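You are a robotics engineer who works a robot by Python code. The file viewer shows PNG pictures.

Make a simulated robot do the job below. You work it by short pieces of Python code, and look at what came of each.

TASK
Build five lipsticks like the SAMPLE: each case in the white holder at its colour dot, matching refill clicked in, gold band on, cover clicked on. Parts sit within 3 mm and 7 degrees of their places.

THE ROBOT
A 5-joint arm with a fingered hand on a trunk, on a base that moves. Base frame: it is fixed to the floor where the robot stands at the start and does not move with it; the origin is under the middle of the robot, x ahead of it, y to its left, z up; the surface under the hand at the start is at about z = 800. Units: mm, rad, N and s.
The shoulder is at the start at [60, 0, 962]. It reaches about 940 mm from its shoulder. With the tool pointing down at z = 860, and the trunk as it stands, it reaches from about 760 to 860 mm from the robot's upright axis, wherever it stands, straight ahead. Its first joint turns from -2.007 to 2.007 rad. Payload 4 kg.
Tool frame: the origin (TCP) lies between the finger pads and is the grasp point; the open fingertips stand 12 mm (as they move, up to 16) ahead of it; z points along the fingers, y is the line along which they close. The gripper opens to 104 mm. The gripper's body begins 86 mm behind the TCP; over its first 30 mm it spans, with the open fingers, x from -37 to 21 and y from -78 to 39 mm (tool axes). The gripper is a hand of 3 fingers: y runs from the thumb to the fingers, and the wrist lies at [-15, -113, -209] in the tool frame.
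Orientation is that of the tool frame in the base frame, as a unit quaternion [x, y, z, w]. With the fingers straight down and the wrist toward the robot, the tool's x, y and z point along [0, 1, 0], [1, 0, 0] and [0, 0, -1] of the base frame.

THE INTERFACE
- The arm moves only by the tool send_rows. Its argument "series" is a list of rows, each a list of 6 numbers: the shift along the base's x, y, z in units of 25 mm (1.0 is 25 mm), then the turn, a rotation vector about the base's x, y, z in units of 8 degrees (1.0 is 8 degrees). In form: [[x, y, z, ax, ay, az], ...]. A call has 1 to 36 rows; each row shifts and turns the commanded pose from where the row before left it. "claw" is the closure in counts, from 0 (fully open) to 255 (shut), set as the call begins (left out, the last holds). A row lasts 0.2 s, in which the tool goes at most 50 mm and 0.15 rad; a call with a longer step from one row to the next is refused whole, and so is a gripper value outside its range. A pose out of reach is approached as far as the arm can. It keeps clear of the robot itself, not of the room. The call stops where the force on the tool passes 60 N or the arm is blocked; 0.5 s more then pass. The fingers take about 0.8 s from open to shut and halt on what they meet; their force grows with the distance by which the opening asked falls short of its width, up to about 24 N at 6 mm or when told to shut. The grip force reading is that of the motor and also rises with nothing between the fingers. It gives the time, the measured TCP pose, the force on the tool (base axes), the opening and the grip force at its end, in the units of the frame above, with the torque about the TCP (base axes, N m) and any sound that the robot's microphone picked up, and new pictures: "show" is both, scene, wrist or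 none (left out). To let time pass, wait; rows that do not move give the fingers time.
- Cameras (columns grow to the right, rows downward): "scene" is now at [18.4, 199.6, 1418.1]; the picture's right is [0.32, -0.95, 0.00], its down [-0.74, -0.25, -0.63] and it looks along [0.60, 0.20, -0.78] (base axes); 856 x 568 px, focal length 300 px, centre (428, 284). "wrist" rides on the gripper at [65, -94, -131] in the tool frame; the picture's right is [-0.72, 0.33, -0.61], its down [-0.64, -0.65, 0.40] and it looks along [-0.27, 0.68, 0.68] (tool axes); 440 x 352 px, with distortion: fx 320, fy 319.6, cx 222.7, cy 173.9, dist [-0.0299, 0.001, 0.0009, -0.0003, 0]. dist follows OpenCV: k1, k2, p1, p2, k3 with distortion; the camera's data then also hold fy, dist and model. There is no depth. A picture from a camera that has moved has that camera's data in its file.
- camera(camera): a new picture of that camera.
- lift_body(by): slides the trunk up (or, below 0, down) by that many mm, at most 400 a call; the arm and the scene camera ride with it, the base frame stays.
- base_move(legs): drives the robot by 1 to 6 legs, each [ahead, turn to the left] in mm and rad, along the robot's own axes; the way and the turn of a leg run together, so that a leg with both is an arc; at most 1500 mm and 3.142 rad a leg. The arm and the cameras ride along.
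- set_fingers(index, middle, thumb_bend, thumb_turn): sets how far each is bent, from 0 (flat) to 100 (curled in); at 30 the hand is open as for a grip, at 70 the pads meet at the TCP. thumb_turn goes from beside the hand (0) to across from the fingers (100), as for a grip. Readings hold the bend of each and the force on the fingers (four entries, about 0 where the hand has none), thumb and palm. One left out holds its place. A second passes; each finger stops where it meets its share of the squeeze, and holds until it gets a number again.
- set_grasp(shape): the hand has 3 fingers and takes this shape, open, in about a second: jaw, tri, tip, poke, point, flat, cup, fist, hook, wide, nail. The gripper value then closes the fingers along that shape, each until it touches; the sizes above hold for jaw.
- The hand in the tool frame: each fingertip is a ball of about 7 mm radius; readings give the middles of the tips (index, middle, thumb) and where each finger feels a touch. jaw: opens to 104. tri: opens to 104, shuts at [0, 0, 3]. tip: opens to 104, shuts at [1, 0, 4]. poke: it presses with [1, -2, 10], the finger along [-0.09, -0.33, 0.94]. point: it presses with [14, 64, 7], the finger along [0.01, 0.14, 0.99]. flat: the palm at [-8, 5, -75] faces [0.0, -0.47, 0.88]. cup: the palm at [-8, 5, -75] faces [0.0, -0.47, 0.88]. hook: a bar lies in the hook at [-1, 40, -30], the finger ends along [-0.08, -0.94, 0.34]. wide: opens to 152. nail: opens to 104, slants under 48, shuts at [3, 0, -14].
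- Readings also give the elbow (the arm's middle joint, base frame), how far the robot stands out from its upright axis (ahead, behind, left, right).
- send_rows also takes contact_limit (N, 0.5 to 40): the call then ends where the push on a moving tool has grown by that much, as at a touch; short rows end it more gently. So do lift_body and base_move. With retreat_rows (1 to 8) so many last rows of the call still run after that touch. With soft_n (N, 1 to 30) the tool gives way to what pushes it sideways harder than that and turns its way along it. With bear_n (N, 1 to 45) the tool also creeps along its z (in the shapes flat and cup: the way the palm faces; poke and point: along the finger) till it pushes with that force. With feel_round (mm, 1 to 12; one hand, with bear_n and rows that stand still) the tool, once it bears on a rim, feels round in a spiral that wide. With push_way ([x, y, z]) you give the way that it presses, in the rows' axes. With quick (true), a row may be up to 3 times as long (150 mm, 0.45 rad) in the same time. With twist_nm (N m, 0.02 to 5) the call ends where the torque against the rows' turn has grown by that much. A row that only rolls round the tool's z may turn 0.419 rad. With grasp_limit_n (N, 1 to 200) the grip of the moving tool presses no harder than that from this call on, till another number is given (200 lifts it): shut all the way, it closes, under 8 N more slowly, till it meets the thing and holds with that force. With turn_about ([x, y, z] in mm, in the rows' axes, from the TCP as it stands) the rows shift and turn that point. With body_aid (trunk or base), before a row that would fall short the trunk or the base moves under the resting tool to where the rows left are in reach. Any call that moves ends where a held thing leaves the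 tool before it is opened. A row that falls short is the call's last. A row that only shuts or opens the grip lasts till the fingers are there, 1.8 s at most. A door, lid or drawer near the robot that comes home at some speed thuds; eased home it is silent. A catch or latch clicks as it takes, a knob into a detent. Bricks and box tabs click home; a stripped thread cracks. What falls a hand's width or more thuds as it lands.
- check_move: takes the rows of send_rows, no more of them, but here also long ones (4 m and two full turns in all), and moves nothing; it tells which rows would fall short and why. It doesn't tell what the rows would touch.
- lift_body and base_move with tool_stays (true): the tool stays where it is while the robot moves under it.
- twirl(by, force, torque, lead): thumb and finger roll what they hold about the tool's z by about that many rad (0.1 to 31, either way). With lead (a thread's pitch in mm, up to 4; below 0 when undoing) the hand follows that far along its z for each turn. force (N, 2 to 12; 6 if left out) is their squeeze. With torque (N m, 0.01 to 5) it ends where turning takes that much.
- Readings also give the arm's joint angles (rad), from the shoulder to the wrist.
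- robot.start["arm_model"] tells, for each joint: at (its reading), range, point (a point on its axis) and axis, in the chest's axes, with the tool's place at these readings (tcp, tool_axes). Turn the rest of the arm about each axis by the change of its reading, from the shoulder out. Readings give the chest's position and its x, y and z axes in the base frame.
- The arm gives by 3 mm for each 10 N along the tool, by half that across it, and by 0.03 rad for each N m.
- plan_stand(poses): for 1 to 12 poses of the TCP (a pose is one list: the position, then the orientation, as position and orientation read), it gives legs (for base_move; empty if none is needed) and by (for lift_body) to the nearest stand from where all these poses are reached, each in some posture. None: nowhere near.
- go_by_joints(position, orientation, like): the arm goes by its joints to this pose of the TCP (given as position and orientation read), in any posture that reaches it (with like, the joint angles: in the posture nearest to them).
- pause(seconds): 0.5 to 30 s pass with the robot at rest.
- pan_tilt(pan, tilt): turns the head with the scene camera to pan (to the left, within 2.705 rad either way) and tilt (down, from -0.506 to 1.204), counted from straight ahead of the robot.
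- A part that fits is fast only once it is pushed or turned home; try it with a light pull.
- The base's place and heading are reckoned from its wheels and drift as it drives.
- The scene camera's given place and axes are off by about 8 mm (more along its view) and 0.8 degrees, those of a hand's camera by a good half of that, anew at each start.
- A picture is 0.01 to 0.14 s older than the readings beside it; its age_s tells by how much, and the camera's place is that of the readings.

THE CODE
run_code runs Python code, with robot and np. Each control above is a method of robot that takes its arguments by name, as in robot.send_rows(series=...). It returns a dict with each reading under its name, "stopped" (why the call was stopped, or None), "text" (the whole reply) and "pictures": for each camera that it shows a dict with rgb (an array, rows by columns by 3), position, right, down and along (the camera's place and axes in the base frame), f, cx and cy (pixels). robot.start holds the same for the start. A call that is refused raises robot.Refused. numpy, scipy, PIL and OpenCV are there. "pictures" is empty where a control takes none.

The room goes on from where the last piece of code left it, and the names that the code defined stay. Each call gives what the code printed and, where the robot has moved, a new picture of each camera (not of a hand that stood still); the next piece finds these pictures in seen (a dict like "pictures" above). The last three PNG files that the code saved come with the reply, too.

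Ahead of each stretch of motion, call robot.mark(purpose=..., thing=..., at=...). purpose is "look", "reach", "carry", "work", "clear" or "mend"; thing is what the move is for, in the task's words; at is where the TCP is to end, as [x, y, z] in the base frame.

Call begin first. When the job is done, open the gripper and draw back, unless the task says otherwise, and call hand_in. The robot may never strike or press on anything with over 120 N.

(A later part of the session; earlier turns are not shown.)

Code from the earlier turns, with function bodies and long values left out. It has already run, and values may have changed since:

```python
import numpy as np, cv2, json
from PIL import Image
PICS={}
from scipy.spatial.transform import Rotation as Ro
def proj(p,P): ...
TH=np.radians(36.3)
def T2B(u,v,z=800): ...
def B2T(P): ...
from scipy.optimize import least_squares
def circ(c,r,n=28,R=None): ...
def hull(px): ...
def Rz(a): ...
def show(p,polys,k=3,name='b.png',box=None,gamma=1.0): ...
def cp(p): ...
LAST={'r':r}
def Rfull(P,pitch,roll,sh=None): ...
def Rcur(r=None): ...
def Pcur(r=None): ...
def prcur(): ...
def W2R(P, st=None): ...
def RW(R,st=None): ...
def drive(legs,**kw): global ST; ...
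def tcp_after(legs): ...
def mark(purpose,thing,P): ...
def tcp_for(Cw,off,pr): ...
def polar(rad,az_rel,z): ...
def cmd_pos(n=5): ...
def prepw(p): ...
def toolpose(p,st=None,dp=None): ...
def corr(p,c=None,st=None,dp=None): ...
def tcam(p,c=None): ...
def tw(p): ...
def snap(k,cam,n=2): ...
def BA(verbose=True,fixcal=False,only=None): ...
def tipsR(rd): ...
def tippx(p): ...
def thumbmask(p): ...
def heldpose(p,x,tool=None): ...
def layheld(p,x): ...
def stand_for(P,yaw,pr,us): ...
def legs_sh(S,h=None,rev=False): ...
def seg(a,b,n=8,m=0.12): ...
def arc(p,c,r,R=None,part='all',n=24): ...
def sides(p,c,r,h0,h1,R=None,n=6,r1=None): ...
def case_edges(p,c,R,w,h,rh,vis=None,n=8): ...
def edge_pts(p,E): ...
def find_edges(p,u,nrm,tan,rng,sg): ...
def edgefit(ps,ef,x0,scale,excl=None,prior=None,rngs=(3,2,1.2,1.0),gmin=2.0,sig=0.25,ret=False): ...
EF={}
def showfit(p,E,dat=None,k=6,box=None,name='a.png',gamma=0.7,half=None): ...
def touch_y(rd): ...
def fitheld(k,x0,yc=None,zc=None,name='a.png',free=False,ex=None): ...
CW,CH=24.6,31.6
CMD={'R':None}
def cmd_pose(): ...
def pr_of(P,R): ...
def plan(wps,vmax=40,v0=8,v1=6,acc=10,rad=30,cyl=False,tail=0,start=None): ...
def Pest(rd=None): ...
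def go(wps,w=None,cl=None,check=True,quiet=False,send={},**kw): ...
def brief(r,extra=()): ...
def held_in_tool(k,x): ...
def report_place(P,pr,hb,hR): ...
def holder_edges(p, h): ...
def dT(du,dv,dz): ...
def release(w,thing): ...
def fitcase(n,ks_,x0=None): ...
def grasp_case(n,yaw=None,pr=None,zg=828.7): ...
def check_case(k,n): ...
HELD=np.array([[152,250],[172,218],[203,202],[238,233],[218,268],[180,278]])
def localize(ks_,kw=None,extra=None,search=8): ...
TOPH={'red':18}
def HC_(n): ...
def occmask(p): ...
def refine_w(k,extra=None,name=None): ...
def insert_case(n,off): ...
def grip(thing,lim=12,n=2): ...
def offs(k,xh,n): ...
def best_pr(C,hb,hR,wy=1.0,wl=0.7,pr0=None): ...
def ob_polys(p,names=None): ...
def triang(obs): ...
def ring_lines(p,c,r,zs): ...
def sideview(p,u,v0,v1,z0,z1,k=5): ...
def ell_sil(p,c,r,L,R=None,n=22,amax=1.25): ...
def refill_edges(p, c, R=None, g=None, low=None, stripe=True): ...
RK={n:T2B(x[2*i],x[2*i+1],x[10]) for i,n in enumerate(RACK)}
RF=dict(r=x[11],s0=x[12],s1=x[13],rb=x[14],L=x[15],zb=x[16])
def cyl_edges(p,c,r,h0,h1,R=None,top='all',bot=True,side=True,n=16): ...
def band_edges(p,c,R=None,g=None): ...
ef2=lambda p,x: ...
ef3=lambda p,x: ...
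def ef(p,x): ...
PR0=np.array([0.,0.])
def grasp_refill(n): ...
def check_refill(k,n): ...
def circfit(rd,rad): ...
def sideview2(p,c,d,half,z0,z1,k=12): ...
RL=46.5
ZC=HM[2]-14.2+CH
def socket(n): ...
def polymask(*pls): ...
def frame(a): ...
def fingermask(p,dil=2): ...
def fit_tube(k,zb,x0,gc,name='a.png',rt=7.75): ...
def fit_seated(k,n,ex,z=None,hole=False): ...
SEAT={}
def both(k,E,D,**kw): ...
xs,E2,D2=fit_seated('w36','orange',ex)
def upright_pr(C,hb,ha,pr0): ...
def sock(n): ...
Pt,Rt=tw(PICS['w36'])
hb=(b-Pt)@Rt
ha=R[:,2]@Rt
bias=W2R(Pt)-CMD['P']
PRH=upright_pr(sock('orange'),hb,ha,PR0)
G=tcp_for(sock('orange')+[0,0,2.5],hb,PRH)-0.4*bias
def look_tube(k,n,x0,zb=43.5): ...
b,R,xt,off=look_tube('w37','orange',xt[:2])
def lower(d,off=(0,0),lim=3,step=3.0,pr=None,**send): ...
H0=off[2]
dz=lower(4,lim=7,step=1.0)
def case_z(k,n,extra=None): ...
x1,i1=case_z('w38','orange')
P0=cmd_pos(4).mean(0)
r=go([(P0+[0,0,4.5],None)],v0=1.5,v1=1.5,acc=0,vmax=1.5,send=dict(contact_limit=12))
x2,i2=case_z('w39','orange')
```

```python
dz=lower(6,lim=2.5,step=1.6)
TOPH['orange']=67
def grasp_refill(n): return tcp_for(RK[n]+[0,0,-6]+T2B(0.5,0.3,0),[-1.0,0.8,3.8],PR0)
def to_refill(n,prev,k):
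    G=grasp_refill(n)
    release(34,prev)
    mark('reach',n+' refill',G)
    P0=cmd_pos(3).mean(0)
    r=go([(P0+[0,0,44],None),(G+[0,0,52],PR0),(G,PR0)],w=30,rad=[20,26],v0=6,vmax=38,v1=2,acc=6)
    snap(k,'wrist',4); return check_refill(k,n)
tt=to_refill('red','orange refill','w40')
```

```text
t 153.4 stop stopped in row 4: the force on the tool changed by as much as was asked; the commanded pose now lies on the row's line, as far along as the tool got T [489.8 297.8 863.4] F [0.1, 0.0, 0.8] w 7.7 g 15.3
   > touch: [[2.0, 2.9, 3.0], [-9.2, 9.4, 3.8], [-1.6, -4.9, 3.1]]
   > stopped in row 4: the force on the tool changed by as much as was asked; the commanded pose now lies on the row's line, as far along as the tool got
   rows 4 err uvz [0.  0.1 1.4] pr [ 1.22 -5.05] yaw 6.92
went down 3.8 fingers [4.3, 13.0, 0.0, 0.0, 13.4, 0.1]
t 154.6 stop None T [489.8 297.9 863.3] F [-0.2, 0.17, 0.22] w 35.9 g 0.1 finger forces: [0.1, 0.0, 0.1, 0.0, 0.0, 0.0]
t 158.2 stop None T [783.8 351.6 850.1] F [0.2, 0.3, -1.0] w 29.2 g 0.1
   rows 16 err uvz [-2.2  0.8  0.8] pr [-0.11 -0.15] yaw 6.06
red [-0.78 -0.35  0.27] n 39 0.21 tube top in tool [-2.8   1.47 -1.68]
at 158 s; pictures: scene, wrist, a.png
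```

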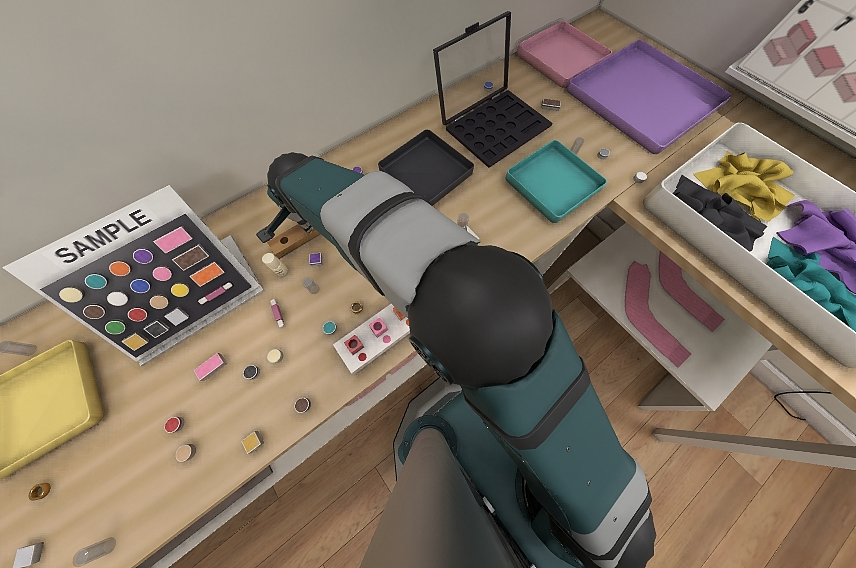

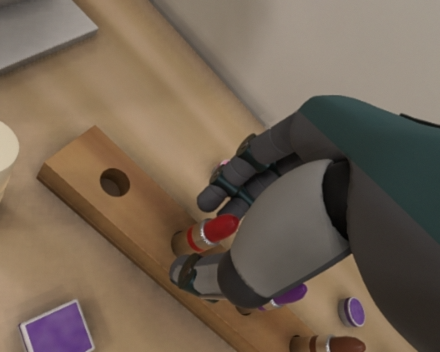

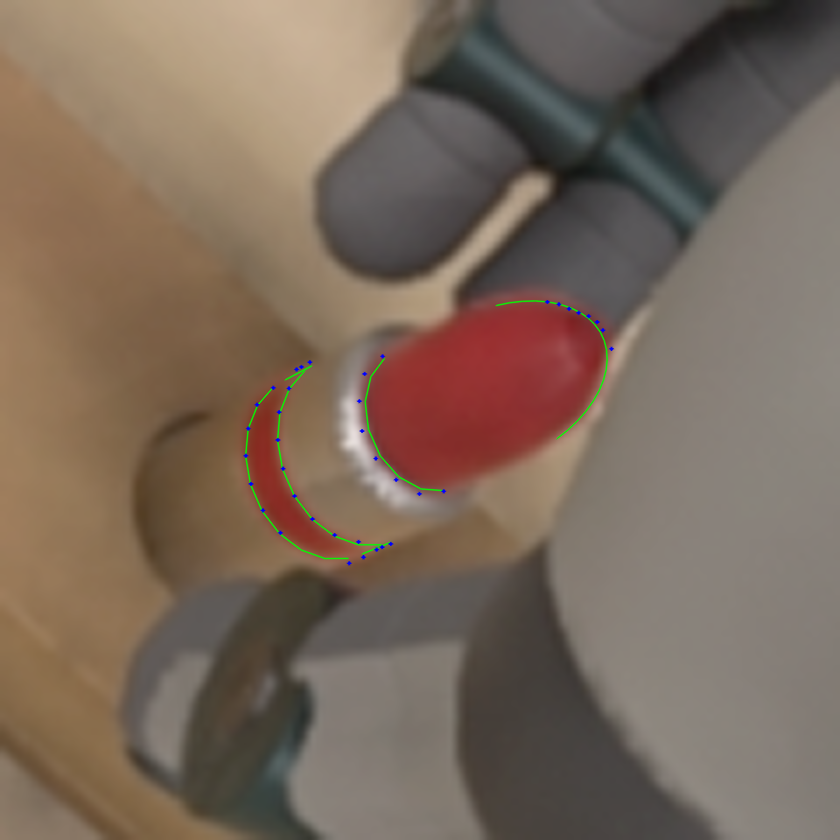

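```python
RF['rb']=6.05
def nudge(t,target,tol=0.8):
    d=np.array([t[0]-target[0],t[1]-target[1],0.])
    if np.abs(d).max()>tol:
        P=CMD['P']+Rcur()@d; go([(P,None)],v0=3,v1=3,vmax=3,quiet=True); print('nudged',d.round(1))
def carry_refill(n,tt,k):
    r=grip(n+' refill',18,3); gc,e=circfit(r,7.8); print('grip centre',gc.round(1))
    assert len(r['touch'])==3 and min(r['finger forces'][:2])>0.3
    zb=tt[2]+RL; hb=np.array([gc[0]+0.5,gc[1]-0.5,zb])
    G=tcp_for(sock(n)+[0,0,5],hb,PR0)
    mark('carry',n+' refill',G-[0,0,23])
    r=go([(CMD['P']+[0,0,62],PR0),(G+[0,0,22],PR0),(G,PR0)],rad=[28,12],v0=4,acc=6,vmax=36,v1=2)
    gc,e=circfit(r,7.8); print(r['finger forces'],gc.round(1))
    return zb,look_tube(k,n,gc,zb)
nudge(tt,(-1.0,0.8))
zb,(b,R,xt,off)=carry_refill('red',tt,'w41')
```

```text
nudged [-1.8  0.7  0. ]
t 160.5 stop None T [786.7 350.7 848.9] F [-0.25, 0.1, -0.16] w 8.2 g 13.8 finger forces: [7.1, 3.5, 0.0, 0.0, 11.1, 0.0] fingertips: [[6.8, 13.0, 4.0], [-12.4, 10.0, 3.6], [-0.6, -10.2, 2.1]]
   > touch: [[4.0, 8.9, 4.2], [-6.4, 6.9, 4.1], [1.5, -4.8, 3.0]]
grip centre [-0.2  2.5]
Traceback (most recent call last):
  File "code83", line 17, in <module>
    zb,(b,R,xt,off)=carry_refill('red',tt,'w41')
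                    ~~~~~~~~~~~~^^^^^^^^^^^^^^^^
  File "code83", line 13, in carry_refill
    r=go([(CMD['P']+[0,0,62],PR0),(G+[0,0,22],PR0),(G,PR0)],rad=[28,12],v0=4,acc=6,vmax=36,v1=2)
  File "code38", line 43, in go
    if 'every row is in reach' not in c['text']: raise RuntimeError(c['text'])
                                                 ^^^^^^^^^^^^^^^^^^^^^^^^^^^^^
RuntimeError: would fall short: row 15 (row 15: the arm would meet the robot's body; short by 10.0 mm and 0.0 rad; the last pose is in reach with the trunk moved by -250.0 mm; with body_aid the robot looks for a place from which the rows are in reach)
fingertips at the last pose, as now bent (base frame): [[158.0, 630.0, 885.0], [172.0, 617.0, 885.0], [150.0, 606.0, 887.0]]
at 161 s; pictures: scene, wrist
```

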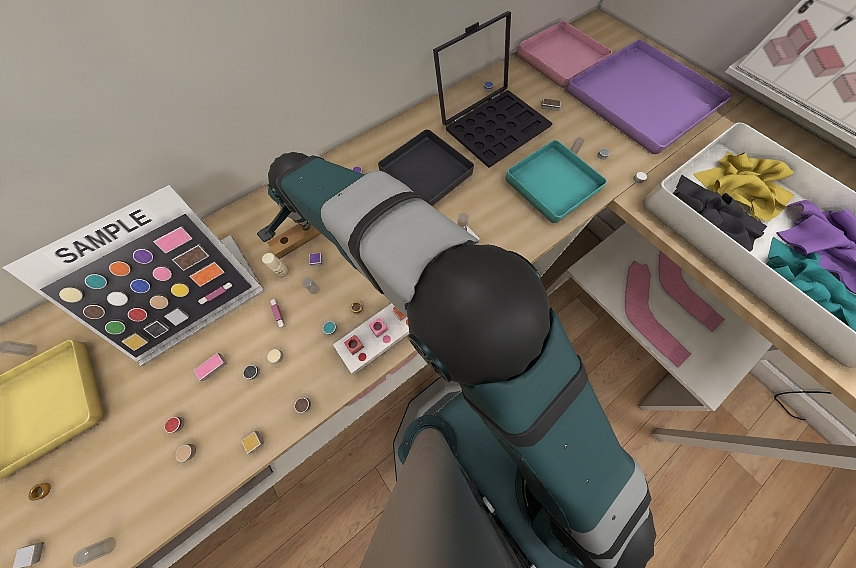

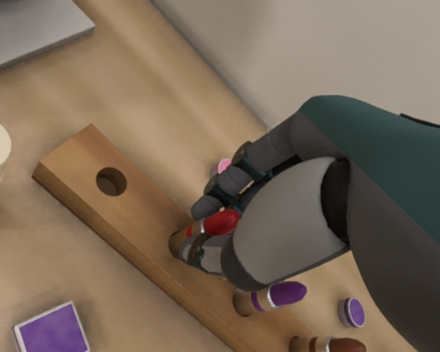

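```python
def reach_ok(P,pr=PR0,start=None):
    P0,Rs=start or cmd_pose(); R=Rfull(P,*pr)[0]
    c=robot.check_move(series=[[*((P-P0)/25),*(np.degrees(Ro.from_matrix(R@Rs.T).as_rotvec())/8)]])
    return 'every row is in reach' in c['text'],c['text'][:110]
st=cmd_pose()
for rad,z in [(405,850),(405,890),(405,915),(500,815),(600,815),(700,815)]:
    print(rad,z,[(a,reach_ok(polar(rad,a,z),start=st)[0]) for a in (96,100,103,106,109)])
```

```text
405 850 [(96, True), (100, True), (103, True), (106, True), (109, False)]
405 890 [(96, True), (100, True), (103, True), (106, True), (109, False)]
405 915 [(96, True), (100, True), (103, True), (106, True), (109, False)]
500 815 [(96, True), (100, True), (103, True), (106, True), (109, False)]
600 815 [(96, True), (100, True), (103, True), (106, False), (109, False)]
700 815 [(96, True), (100, True), (103, True), (106, False), (109, False)]
at 161 s; pictures: scene, wrist
```

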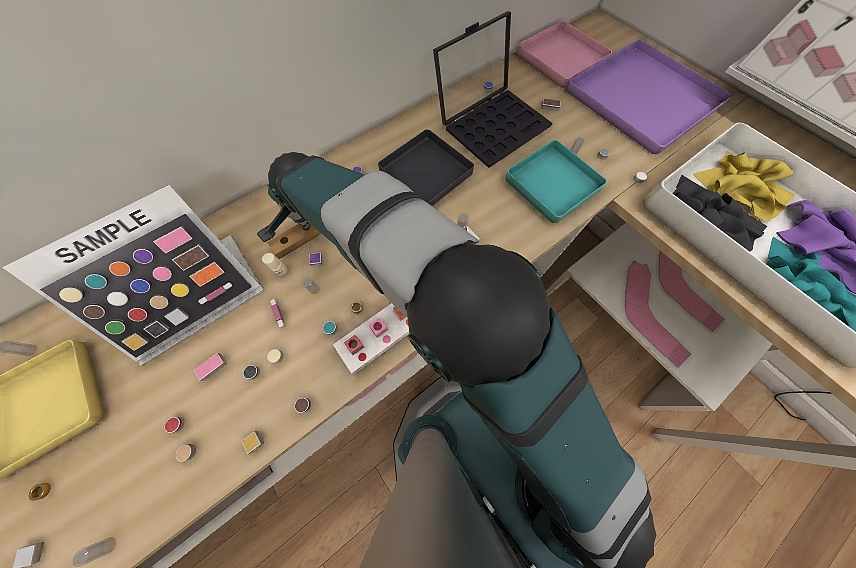

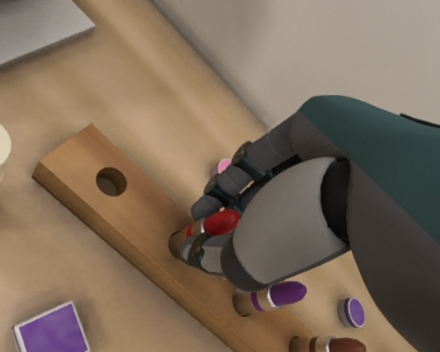

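```python
zb=tt[2]+RL; gc,_=circfit(LAST['r'],7.8)
P2=polar(405,101,ZC+zb+28)
mark('carry','red refill',P2)
r=go([(CMD['P']+[0,0,62],PR0),(P2,PR0)],rad=28,v0=4,acc=6,vmax=36,v1=5); print(r['finger forces'],circfit(r,7.8)[0])
lg=[[0.,float(np.radians(8))]]
mark('carry','red refill',tcp_after(lg))
r=drive(lg); CMD['R']=None
snap('s25','scene',3); snap('w41','wrist',4); localize('s25','w41',HELD,search=5); refine_w('w41',HELD)
gc,_=circfit(r,7.8); print(r['finger forces'],gc)
b,R,xt,E1,D1=fit_tube('w41',zb,gc,gc,rt=7.9); both('w41',[E1],[D1])
```

```text
t 163.9 stop None T [495.7 350.8 912.5] F [1.0, 0.3, -0.1] w 7.9 g 17.4
   > touch: [[4.0, 8.3, 2.7], [-7.9, 6.9, 3.8], [0.2, -5.0, 3.4]]
   rows 15 err uvz [-1.2  0.6  0.8] pr [-0.03 -0.24] yaw 10.12
[11.5, 6.8, 0.0, 0.0, 15.4, 0.1] [-1.36656164  2.64032881]
t 165.2 stop None T [488.  405.8 912.2] F [-0.5, 0.4, -0.5] w 7.9 g 18.2 robot x, y, heading: [-102.3, 315.1, -0.742] stands out: [286.0, 286.0, 448.0, 326.0]
   > touch: [[2.5, 8.4, 2.7], [-8.0, 6.5, 3.9], [0.7, -5.2, 2.9]]
base [ 99.6 325.9 -80.9]
scene [-0.05  0.48 -8.91  0.9  -0.28 -0.32] wrist [ 4.98  1.16 -6.45 -0.33  0.57  0.06] sd [0.32 0.31 0.43 0.05 0.06 0.05]
stand 9 [-9.79  6.94 -1.92] [0.21 0.35 0.02]
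{'s25': (13, 0.09), 'w41': (3, 0.08, [-0.7, -0.2, -0.3])}
z pans 813.45 z holder 822.43 z sockets 832.04
base [ 99.6 325.8 -80.8] shoulder [109.2 266.6 961.1]
dp [-0.47  0.21 -0.84  0.01  0.03 -0.02] n 61 med 0.06
[11.5, 6.7, 0.0, 0.1, 15.4, 0.1] [-1.79365317  2.00759424]
tube bottom in tool [-3.33  0.83  7.85] n 26 0.14 lean u,v [0.8  2.63]
at 165 s; pictures: scene, wrist, a.png
```

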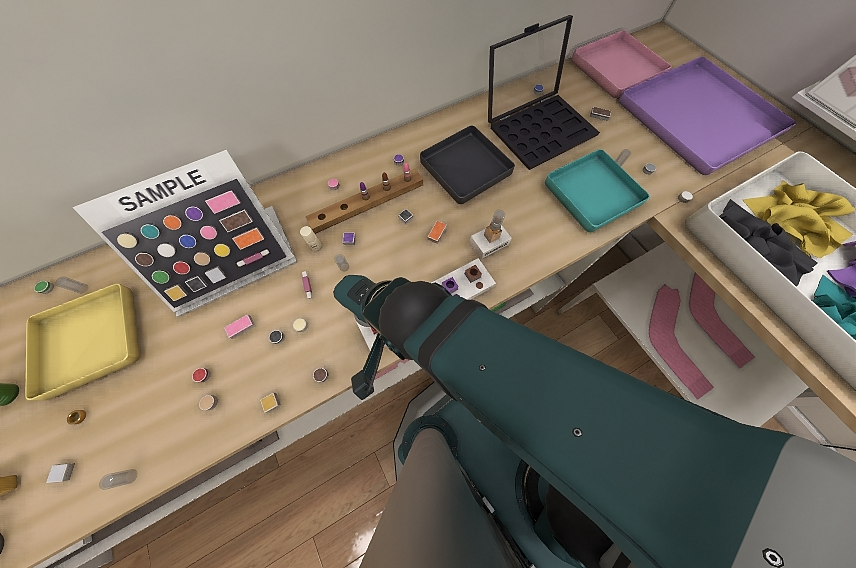

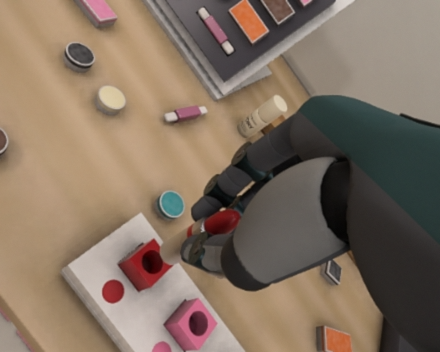

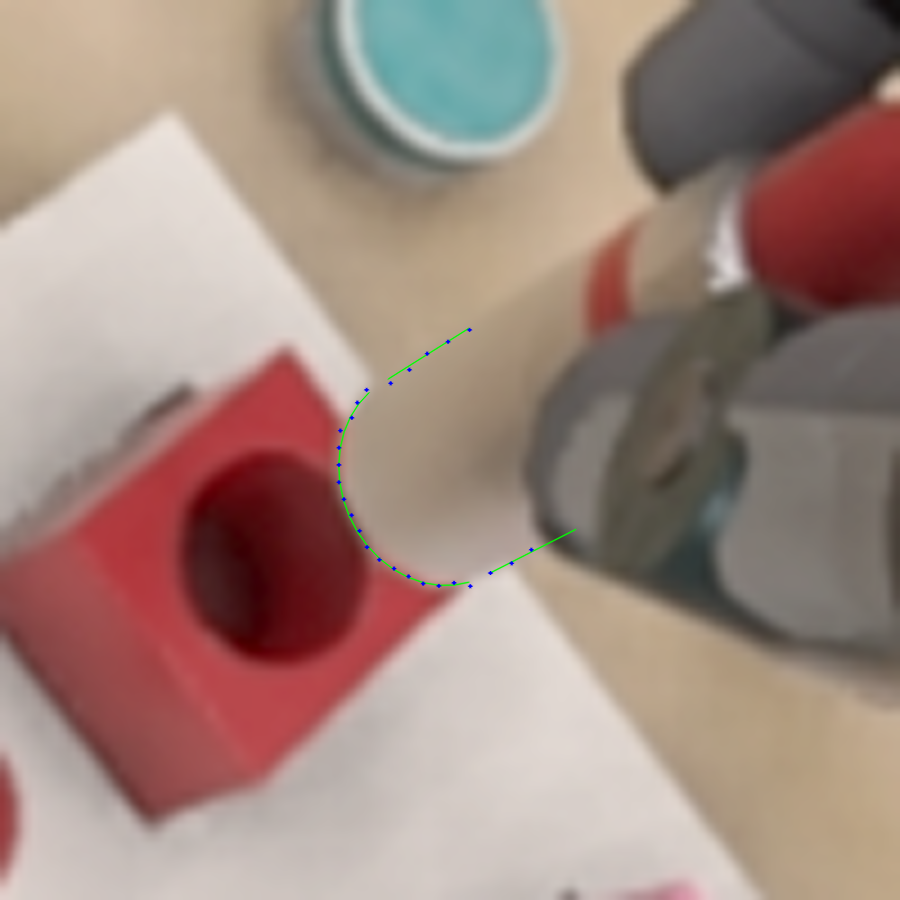

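```python
def hover_tube(k,n,b,R,h=2.5,fb=0.4):
    global PRH
    Pt,Rt=tw(PICS[k]); hb=(b-Pt)@Rt; ha=R[:,2]@Rt; bias=W2R(Pt)-cmd_pos(4).mean(0)
    pr=upright_pr(sock(n),hb,ha,prcur()); PRH=prcur()+0.85*(pr-prcur()); print('pr',np.degrees(PRH).round(2),'bias',B2T(bias).round(2))
    G=tcp_for(sock(n)+[0,0,h],hb,PRH)-fb*bias
    dz=Pcur()[2]-G[2]
    return go(([(G+[0,0,dz*0.45],PRH)] if dz>10 else [])+[(G,PRH)],v0=4,v1=2,acc=2,vmax=9,rad=6)
mark('carry','red refill',W2R(sock('red'))+[0,0,zb-18])
r=hover_tube('w41','red',b,R)
b,R,xt,off=look_tube('w42','red',xt[:2],zb)
```

```text
pr [1.42 2.81] bias [-0.34  0.81 -0.65]
t 166.9 stop None T [489.1 404.9 886.2] F [-0.3, -0.5, -0.9] w 8.1 g 17.9
   > touch: [[2.3, 9.4, 3.4], [-7.7, 6.5, 3.5], [0.1, -5.1, 2.6]]
   rows 7 err uvz [ 0.5  1.1 -0.5] pr [1.49 2.9 ] yaw 15.29
dp [-0.34 -0.11 -0.55  0.01  0.02 -0.03] n 54 med 0.06
tube bottom in tool [-3.3   1.62  8.17] n 26 0.15 lean u,v [-0.61  1.04]
red case off pocket [ 0.8  -0.62] yaw 0.3 z 838.96 n 34 0.13
bottom - socket [0.63 1.28 1.55]
at 167 s; pictures: scene, wrist, a.png
```

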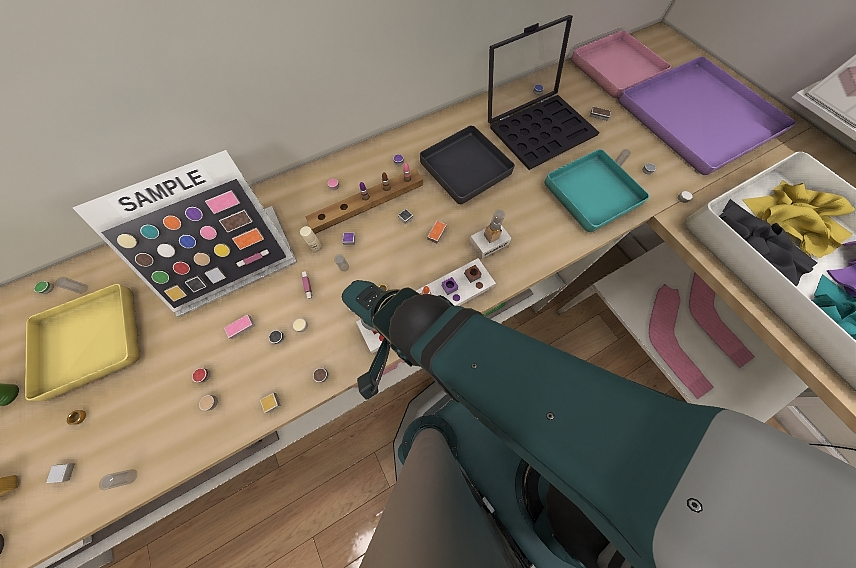

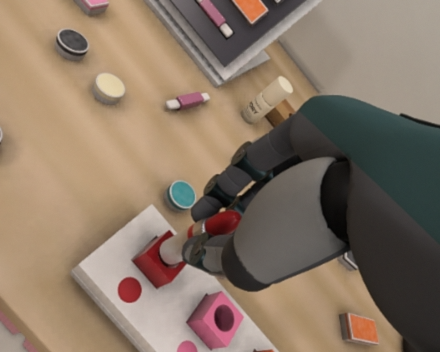

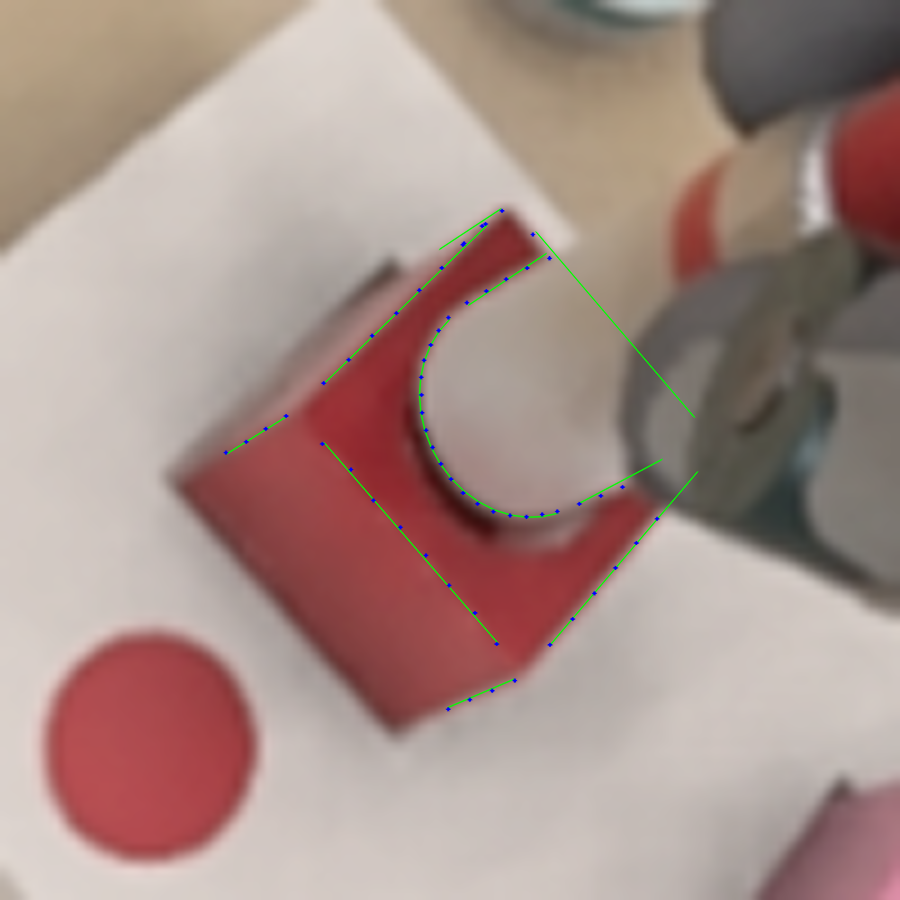

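```python
def lower(d,off=(0,0),lim=3,step=3.0,pr=None,first=None,**send):
    P0=cmd_pos(4).mean(0); G=P0+dT(-off[0],-off[1],-d)
    r=go([(P0+dT(-off[0],-off[1],-(min(2,d/2) if first is None else first)),pr),(G,pr)],rad=0.5,v0=min(step,1.5),v1=min(step,2),acc=0.6,vmax=step,send=dict(contact_limit=lim,**send))
    dz=P0[2]-cmd_pos(2).mean(0)[2]; print('went down',round(dz,1),'fingers',r['finger forces']); return dz
mark('work','red refill',CMD['P']-[0,0,20])
H0=off[2]; dz=lower(H0+21,off[:2],lim=6,first=0.3); print('depth',dz-H0)
```

```text
t 168.6 stop stopped in row 6: the force on the tool changed by as much as was asked; the commanded pose now lies on the row's line, as far along as the tool got T [488.7 404.  881.5] F [0.2, 0.5, 2.8] w 8.4 g 18.3
   > touch: [[3.4, 7.3, 3.2], [-6.5, 7.1, 4.6], [-0.3, -5.3, 3.0]]
   > stopped in row 6: the force on the tool changed by as much as was asked; the commanded pose now lies on the row's line, as far along as the tool got
   rows 10 err uvz [ 0.4  1.6 17.7] pr [1.49 2.93] yaw 15.14
went down 4.9 fingers [13.6, 8.5, 0.0, 0.1, 16.6, 0.0]
depth 3.3412794566004322
at 169 s; pictures: scene, wrist
```

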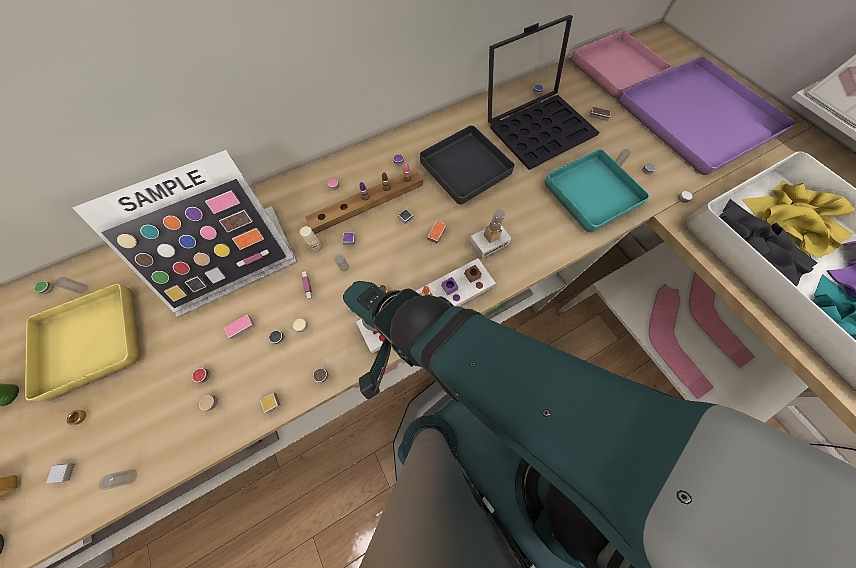

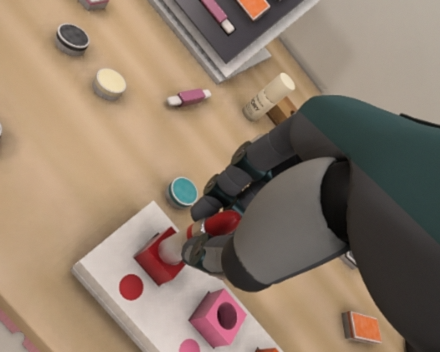

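```python
import inspect
print(zb, xt)
b,R,xt,off=look_tube('w43','red',xt[:2],zb)
print(B2T(b), R[:,2], SEAT['red'])
```

```text
44.81926631397275 [-3.29973771  1.61753783  8.16748609]
dp [ 0.08  0.21 -0.72  0.01  0.02 -0.02] n 54 med 0.07
tube bottom in tool [-2.03  1.37  8.18] n 26 0.07 lean u,v [-0.63 -1.35]
red case off pocket [ 0.76 -0.57] yaw 0.3 z 838.97 n 33 0.15
bottom - socket [ 0.14  1.15 -2.83]
[491.50192672 404.05804753 836.13672887] [ 0.00502441 -0.02555652  0.99966075] [491.35945663 402.90479652   0.3403049  838.97076599]
at 169 s; pictures: a.png
```

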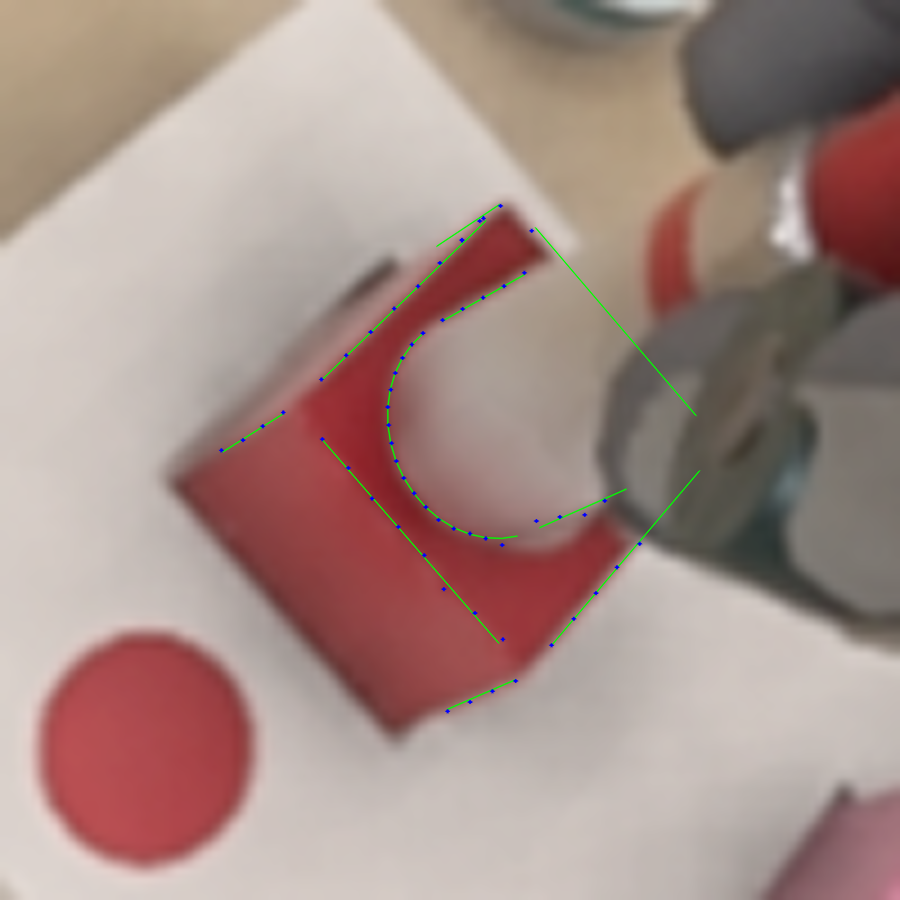

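```python
from PIL import Image
def big(k,box,kk=8):
    im=np.clip(PICS[k]['rgb'],0,255).astype(np.uint8)[box[1]:box[3],box[0]:box[2]]
    return cv2.resize(im,None,fx=kk,fy=kk,interpolation=cv2.INTER_CUBIC)
p=cp(PICS['w43']); c=proj(p,b[None])[0]; print(c)
bx=(int(c[0])-45,int(c[1])-50,int(c[0])+65,int(c[1])+40)
Image.fromarray(np.hstack([big('w42',bx,7),big('w43',bx,7)])).save('a.png')
print(LAST['r']['text'])
```

```text
[168.86552397 250.67668161]
clock: 168.6
position: [154.8, 616.7, 882.0]
orientation: [0.314, 0.949, 0.017, -0.011]
ft_force: [0.2, 0.5, 2.8]
moment: [-0.01, -0.04, 0.02]
gripper_width: 8.4
finger_force: 18.3
shape: jaw
bend: [67.0, 68.0, 67.0, 100.0]
finger forces: [13.6, 8.5, 0.0, 0.1, 16.6, 0.0]
fingertips: [[6.1, 11.5, 3.4], [-12.1, 9.5, 4.6], [-1.6, -10.4, 1.9]]
touch: [[3.4, 7.3, 3.2], [-6.5, 7.1, 4.6], [-0.3, -5.3, 3.0]]
joint angles: [-1.717, -0.11, 0.0, 2.436, 0.0, 0.143, 0.051]
elbow: [-59.0, 273.6, 1304.2]
joints allow a turn about the tool's z of: [0.0, 0.0]
trunk travel left (down, up): [-475.0, 515.0]
robot x, y, heading: [-102.3, 315.0, -0.742]
stands out: [286.0, 286.0, 447.0, 326.0]
chest position: [-102.8, 314.5, 961.1]
chest axes: [[0.7358, -0.6772, 0.0], [0.6772, 0.7358, -0.0001], [0.0, 0.0001, 1.0]]
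head pan, tilt: [0.899, 1.199]
stopped in row 6: the force on the tool changed by as much as was asked; the commanded pose now lies on the row's line, as far along as the tool got
at 169 s; pictures: a.png
```

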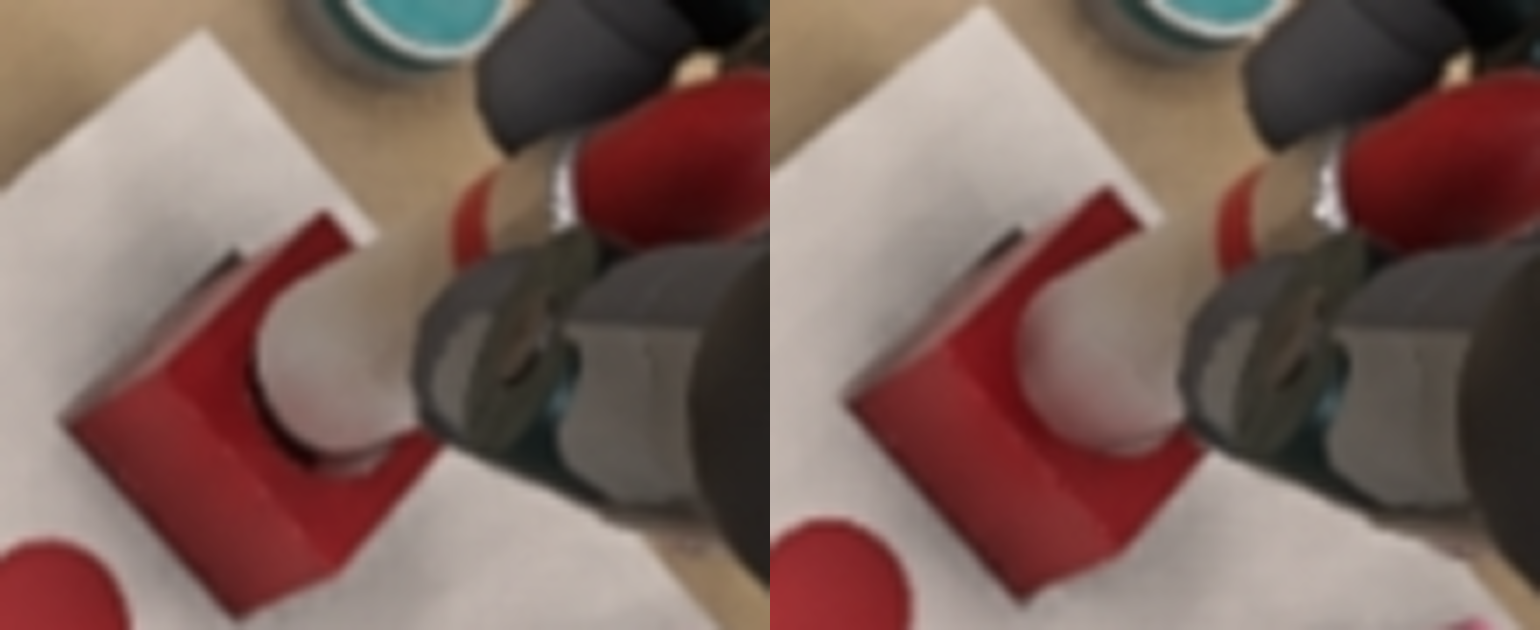

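```python
for z_ in (44.8,43.5,42.0):
    b_,R_,x_,E1,D1=fit_tube('w43',z_,np.array([-2.03,1.37])+(44.8-z_)*np.array([0.38,-0.54]),circfit(LAST['r'],7.8)[0],rt=7.9)
    print(z_,(B2T(b_)-SEAT['red'][[0,1,3]]).round(2))
p=cp(PICS['w43'])
sc=T2B(*SEAT['red'][[0,1,3]])
im=show(p,[proj(p,circ(sc,8.15)),proj(p,circ(b_,7.9))],k=10,box=(125,205,225,295),name='a.png',gamma=0.7)
p=cp(PICS['w42'])
im=show(p,[proj(p,circ(sc,8.15))],k=10,box=(125,205,225,295),name='b.png',gamma=0.7)
```

```text
tube bottom in tool [-2.03  1.36  8.18] n 26 0.07 lean u,v [-0.62 -1.35]
44.8 [ 0.13  1.16 -2.81]
tube bottom in tool [-1.53  0.59  8.14] n 26 0.07 lean u,v [ 0.63 -1.72]
43.5 [-0.76  1.38 -1.52]
tube bottom in tool [-0.94 -0.32  8.07] n 26 0.06 lean u,v [ 2.21 -2.19]
42.0 [-1.82  1.66 -0.03]
at 169 s; pictures: a.png, b.png
```

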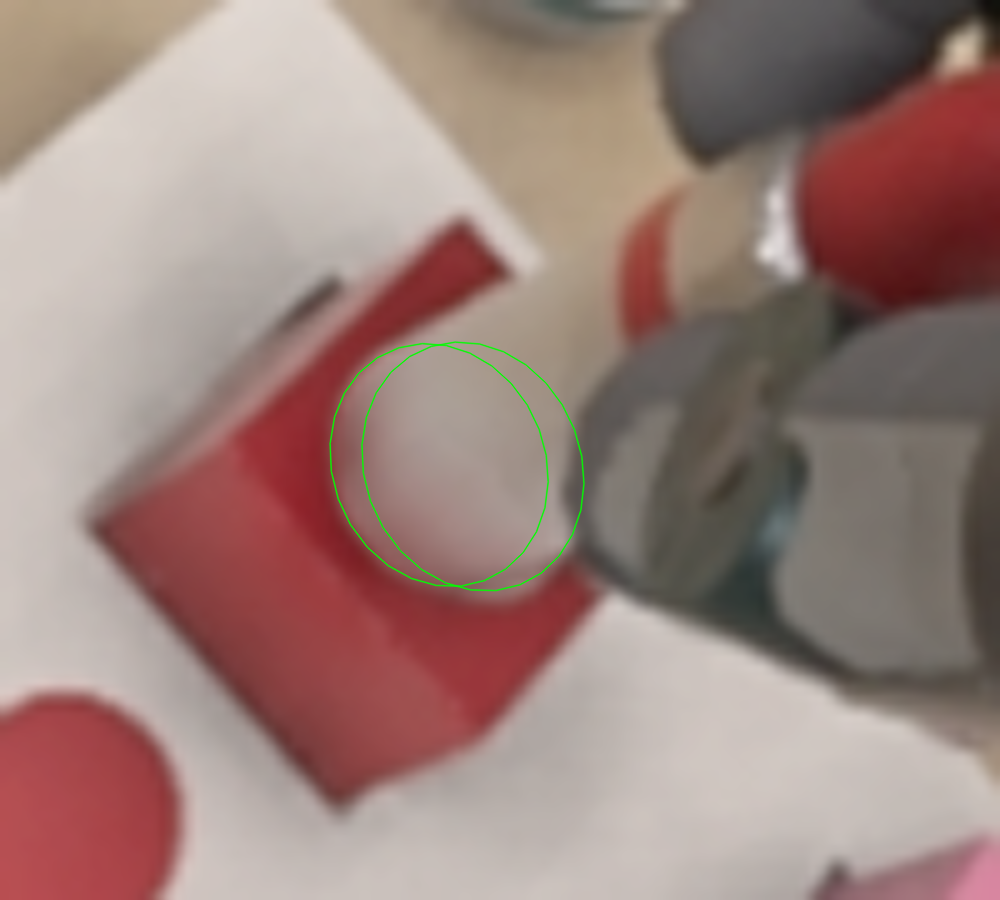

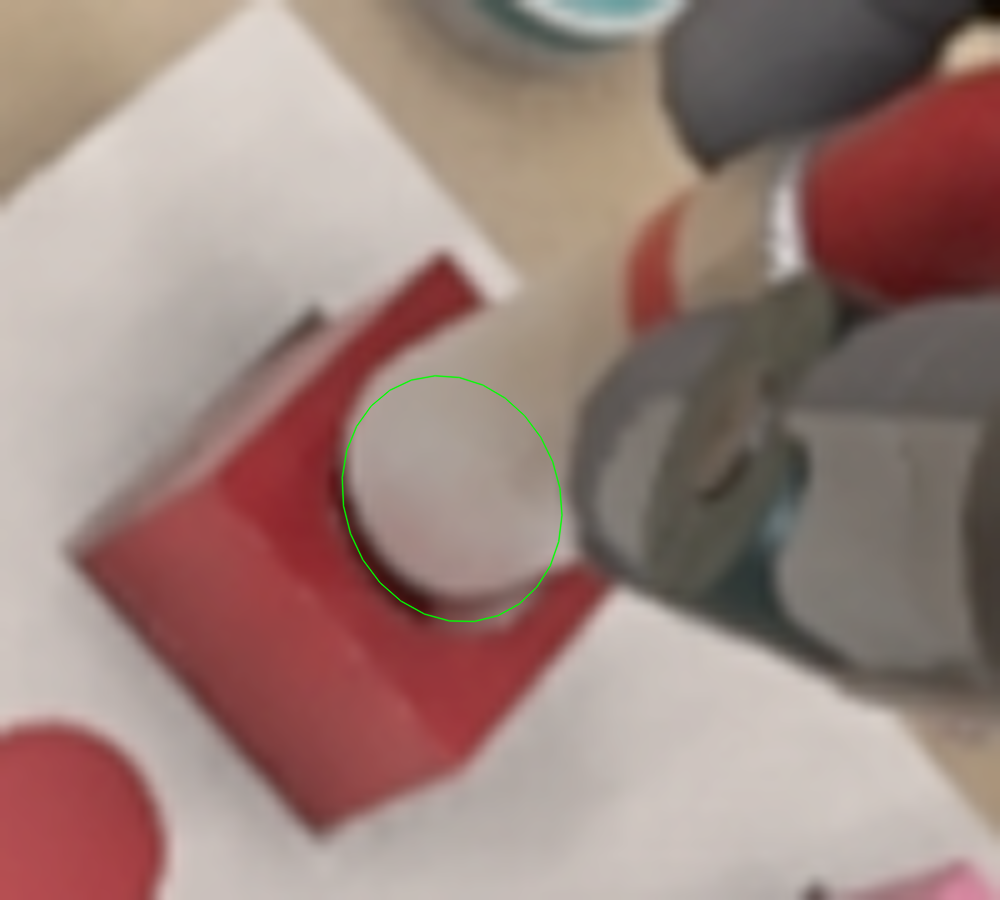

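```python
zb=42.0
P0=cmd_pos(4).mean(0)
G=P0+dT(1.8,-1.6,2.2)
mark('mend','red refill',G)
r=go([(P0+dT(0.2,-0.2,1.8),None),(G,None)],rad=0.5,v0=2,v1=2,vmax=2.5,acc=1)
b,R,xt,off=look_tube('w44','red',np.array([-0.94,-0.32]),zb)
```

```text
t 169.4 stop None T [488.4 401.8 882.5] F [-0.5, -1.3, 0.5] w 8.3 g 18.0
   > touch: [[3.6, 8.5, 2.9], [-7.3, 6.6, 4.5], [-0.3, -6.2, 3.6]]
   rows 2 err uvz [-1.3  0.6 -1. ] pr [1.41 2.66] yaw 15.15
dp [ 1.07  0.65 -0.24  0.02  0.   -0.04] n 56 med 0.08
tube bottom in tool [-1.64  0.02  8.07] n 27 0.13 lean u,v [ 1.38 -0.15]
red case off pocket [ 0.88 -0.61] yaw 0.2 z 838.98 n 33 0.14
bottom - socket [-0.7  -1.26  1.66]
at 169 s; pictures: scene, wrist, a.png
```

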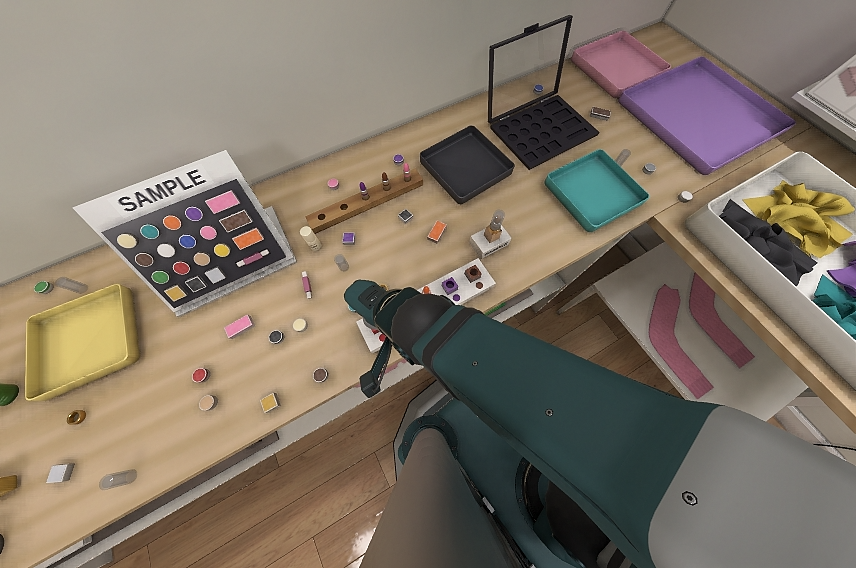

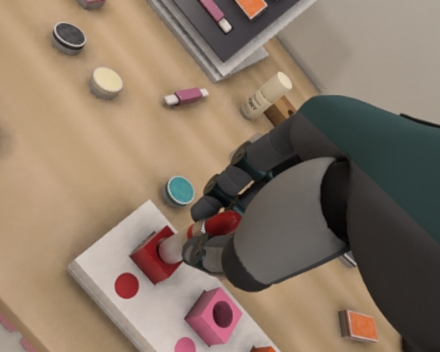

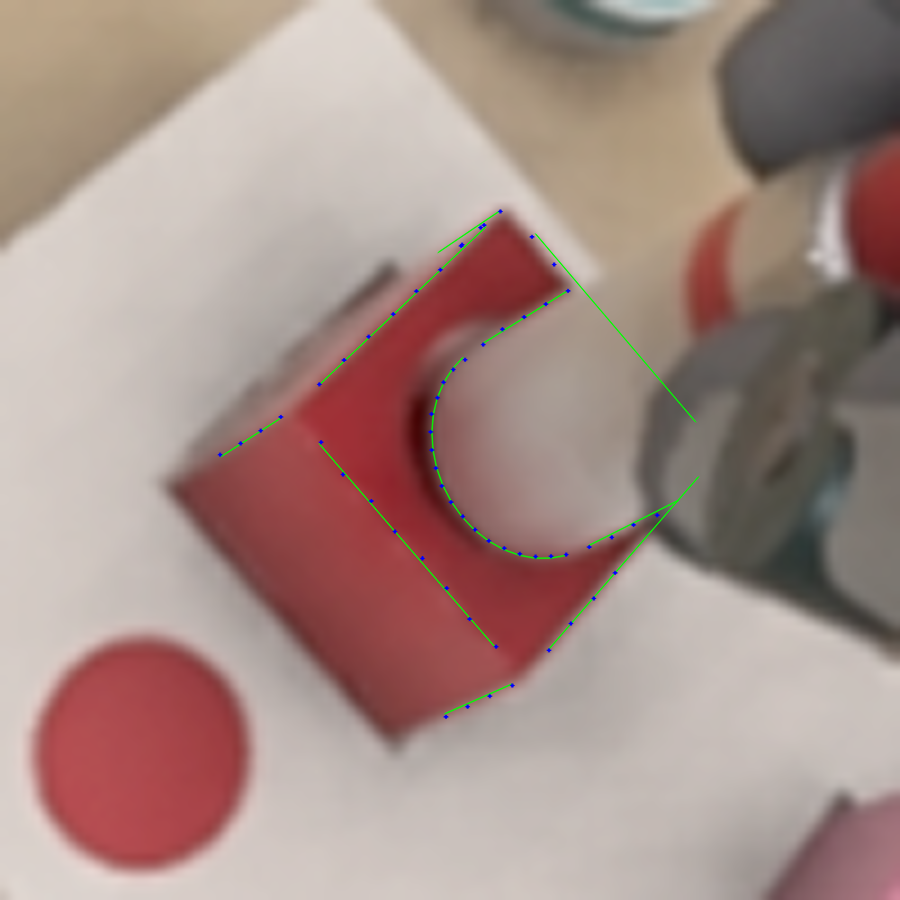

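```python
mark('work','red refill',Pcur()-[0,0,20])
dz=lower(off[2]+21,off[:2],lim=4,first=0.6)
print(LAST['r']['text'][-400:])
```

```text
t 171.9 stop stopped in row 10: the force on the tool changed by as much as was asked; the commanded pose now lies on the row's line, as far along as the tool got T [491.  402.9 864.8] F [-0.3, -0.9, 0.7] w 8.9 g 17.9
   > touch: [[3.5, 8.1, 3.1], [-7.1, 6.8, 4.2], [0.2, -6.7, 3.1]]
   > heard: snap
   > stopped in row 10: the force on the tool changed by as much as was asked; the commanded pose now lies on the row's line, as far along as the tool got
   rows 10 err uvz [0.5 0.4 3.9] pr [1.41 2.59] yaw 15.15
went down 18.2 fingers [13.7, 7.8, 0.0, 0.0, 16.8, 0.0]
t x, y, heading: [-102.3, 315.1, -0.742]
stands out: [286.0, 286.0, 449.0, 326.0]
chest position: [-102.8, 314.6, 961.1]
chest axes: [[0.7358, -0.6772, 0.0], [0.6772, 0.7358, -0.0001], [0.0001, 0.0001, 1.0]]
head pan, tilt: [0.899, 1.199]
heard: snap
stopped in row 10: the force on the tool changed by as much as was asked; the commanded pose now lies on the row's line, as far along as the tool got
at 172 s; pictures: scene, wrist
```

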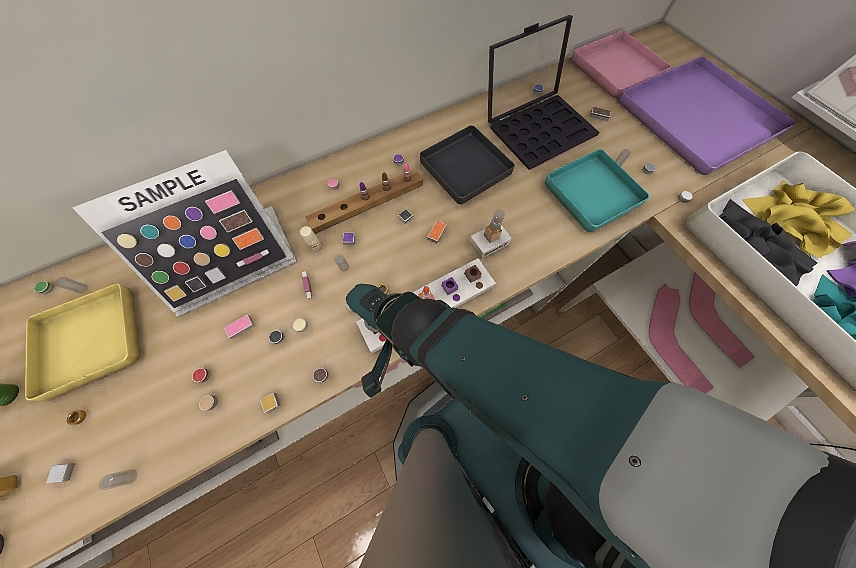

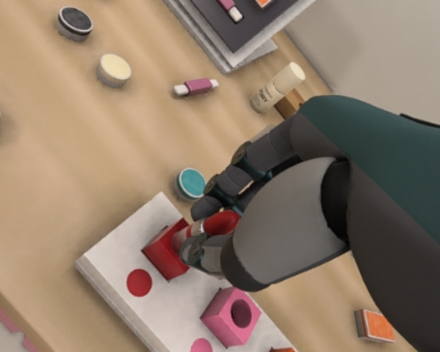

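```python
dz=lower(2.5,lim=5,step=1.2)
TOPH['red']=67
print(TOPH)
tt=to_refill('pink','red refill','w45')
```

```text
t 172.7 stop None T [490.6 402.2 864.4] F [-2.0, -0.2, 3.3] w 8.8 g 18.1
   > touch: [[3.0, 8.2, 2.9], [-7.1, 5.8, 4.1], [0.5, -5.8, 3.9]]
   rows 3 err uvz [0.2 0.2 1.6] pr [1.52 2.66] yaw 15.04
went down 2.5 fingers [13.8, 7.2, 0.1, 0.0, 17.0, 0.0]
{'red': 67, 'purple': 18, 'brown': 18, 'pink': 18, 'orange': 67}
t 173.8 stop None T [490.7 402.  863.3] F [-0.45, 0.07, 0.82] w 34.7 g 0.0 finger forces: [0.1, 0.1, 0.0, 0.0, 0.1, 0.0]
t 177.8 stop None T [787.6 184.4 850. ] F [-0.2, -0.1, 0.1] w 30.0 g 0.0
   rows 18 err uvz [-0.1  1.7  0.7] pr [-0.21  0.17] yaw -8.32
pink [0.09 1.51 0.14] n 39 0.27 tube top in tool [-1.74  0.72 -1.65]
at 178 s; pictures: scene, wrist, a.png
```

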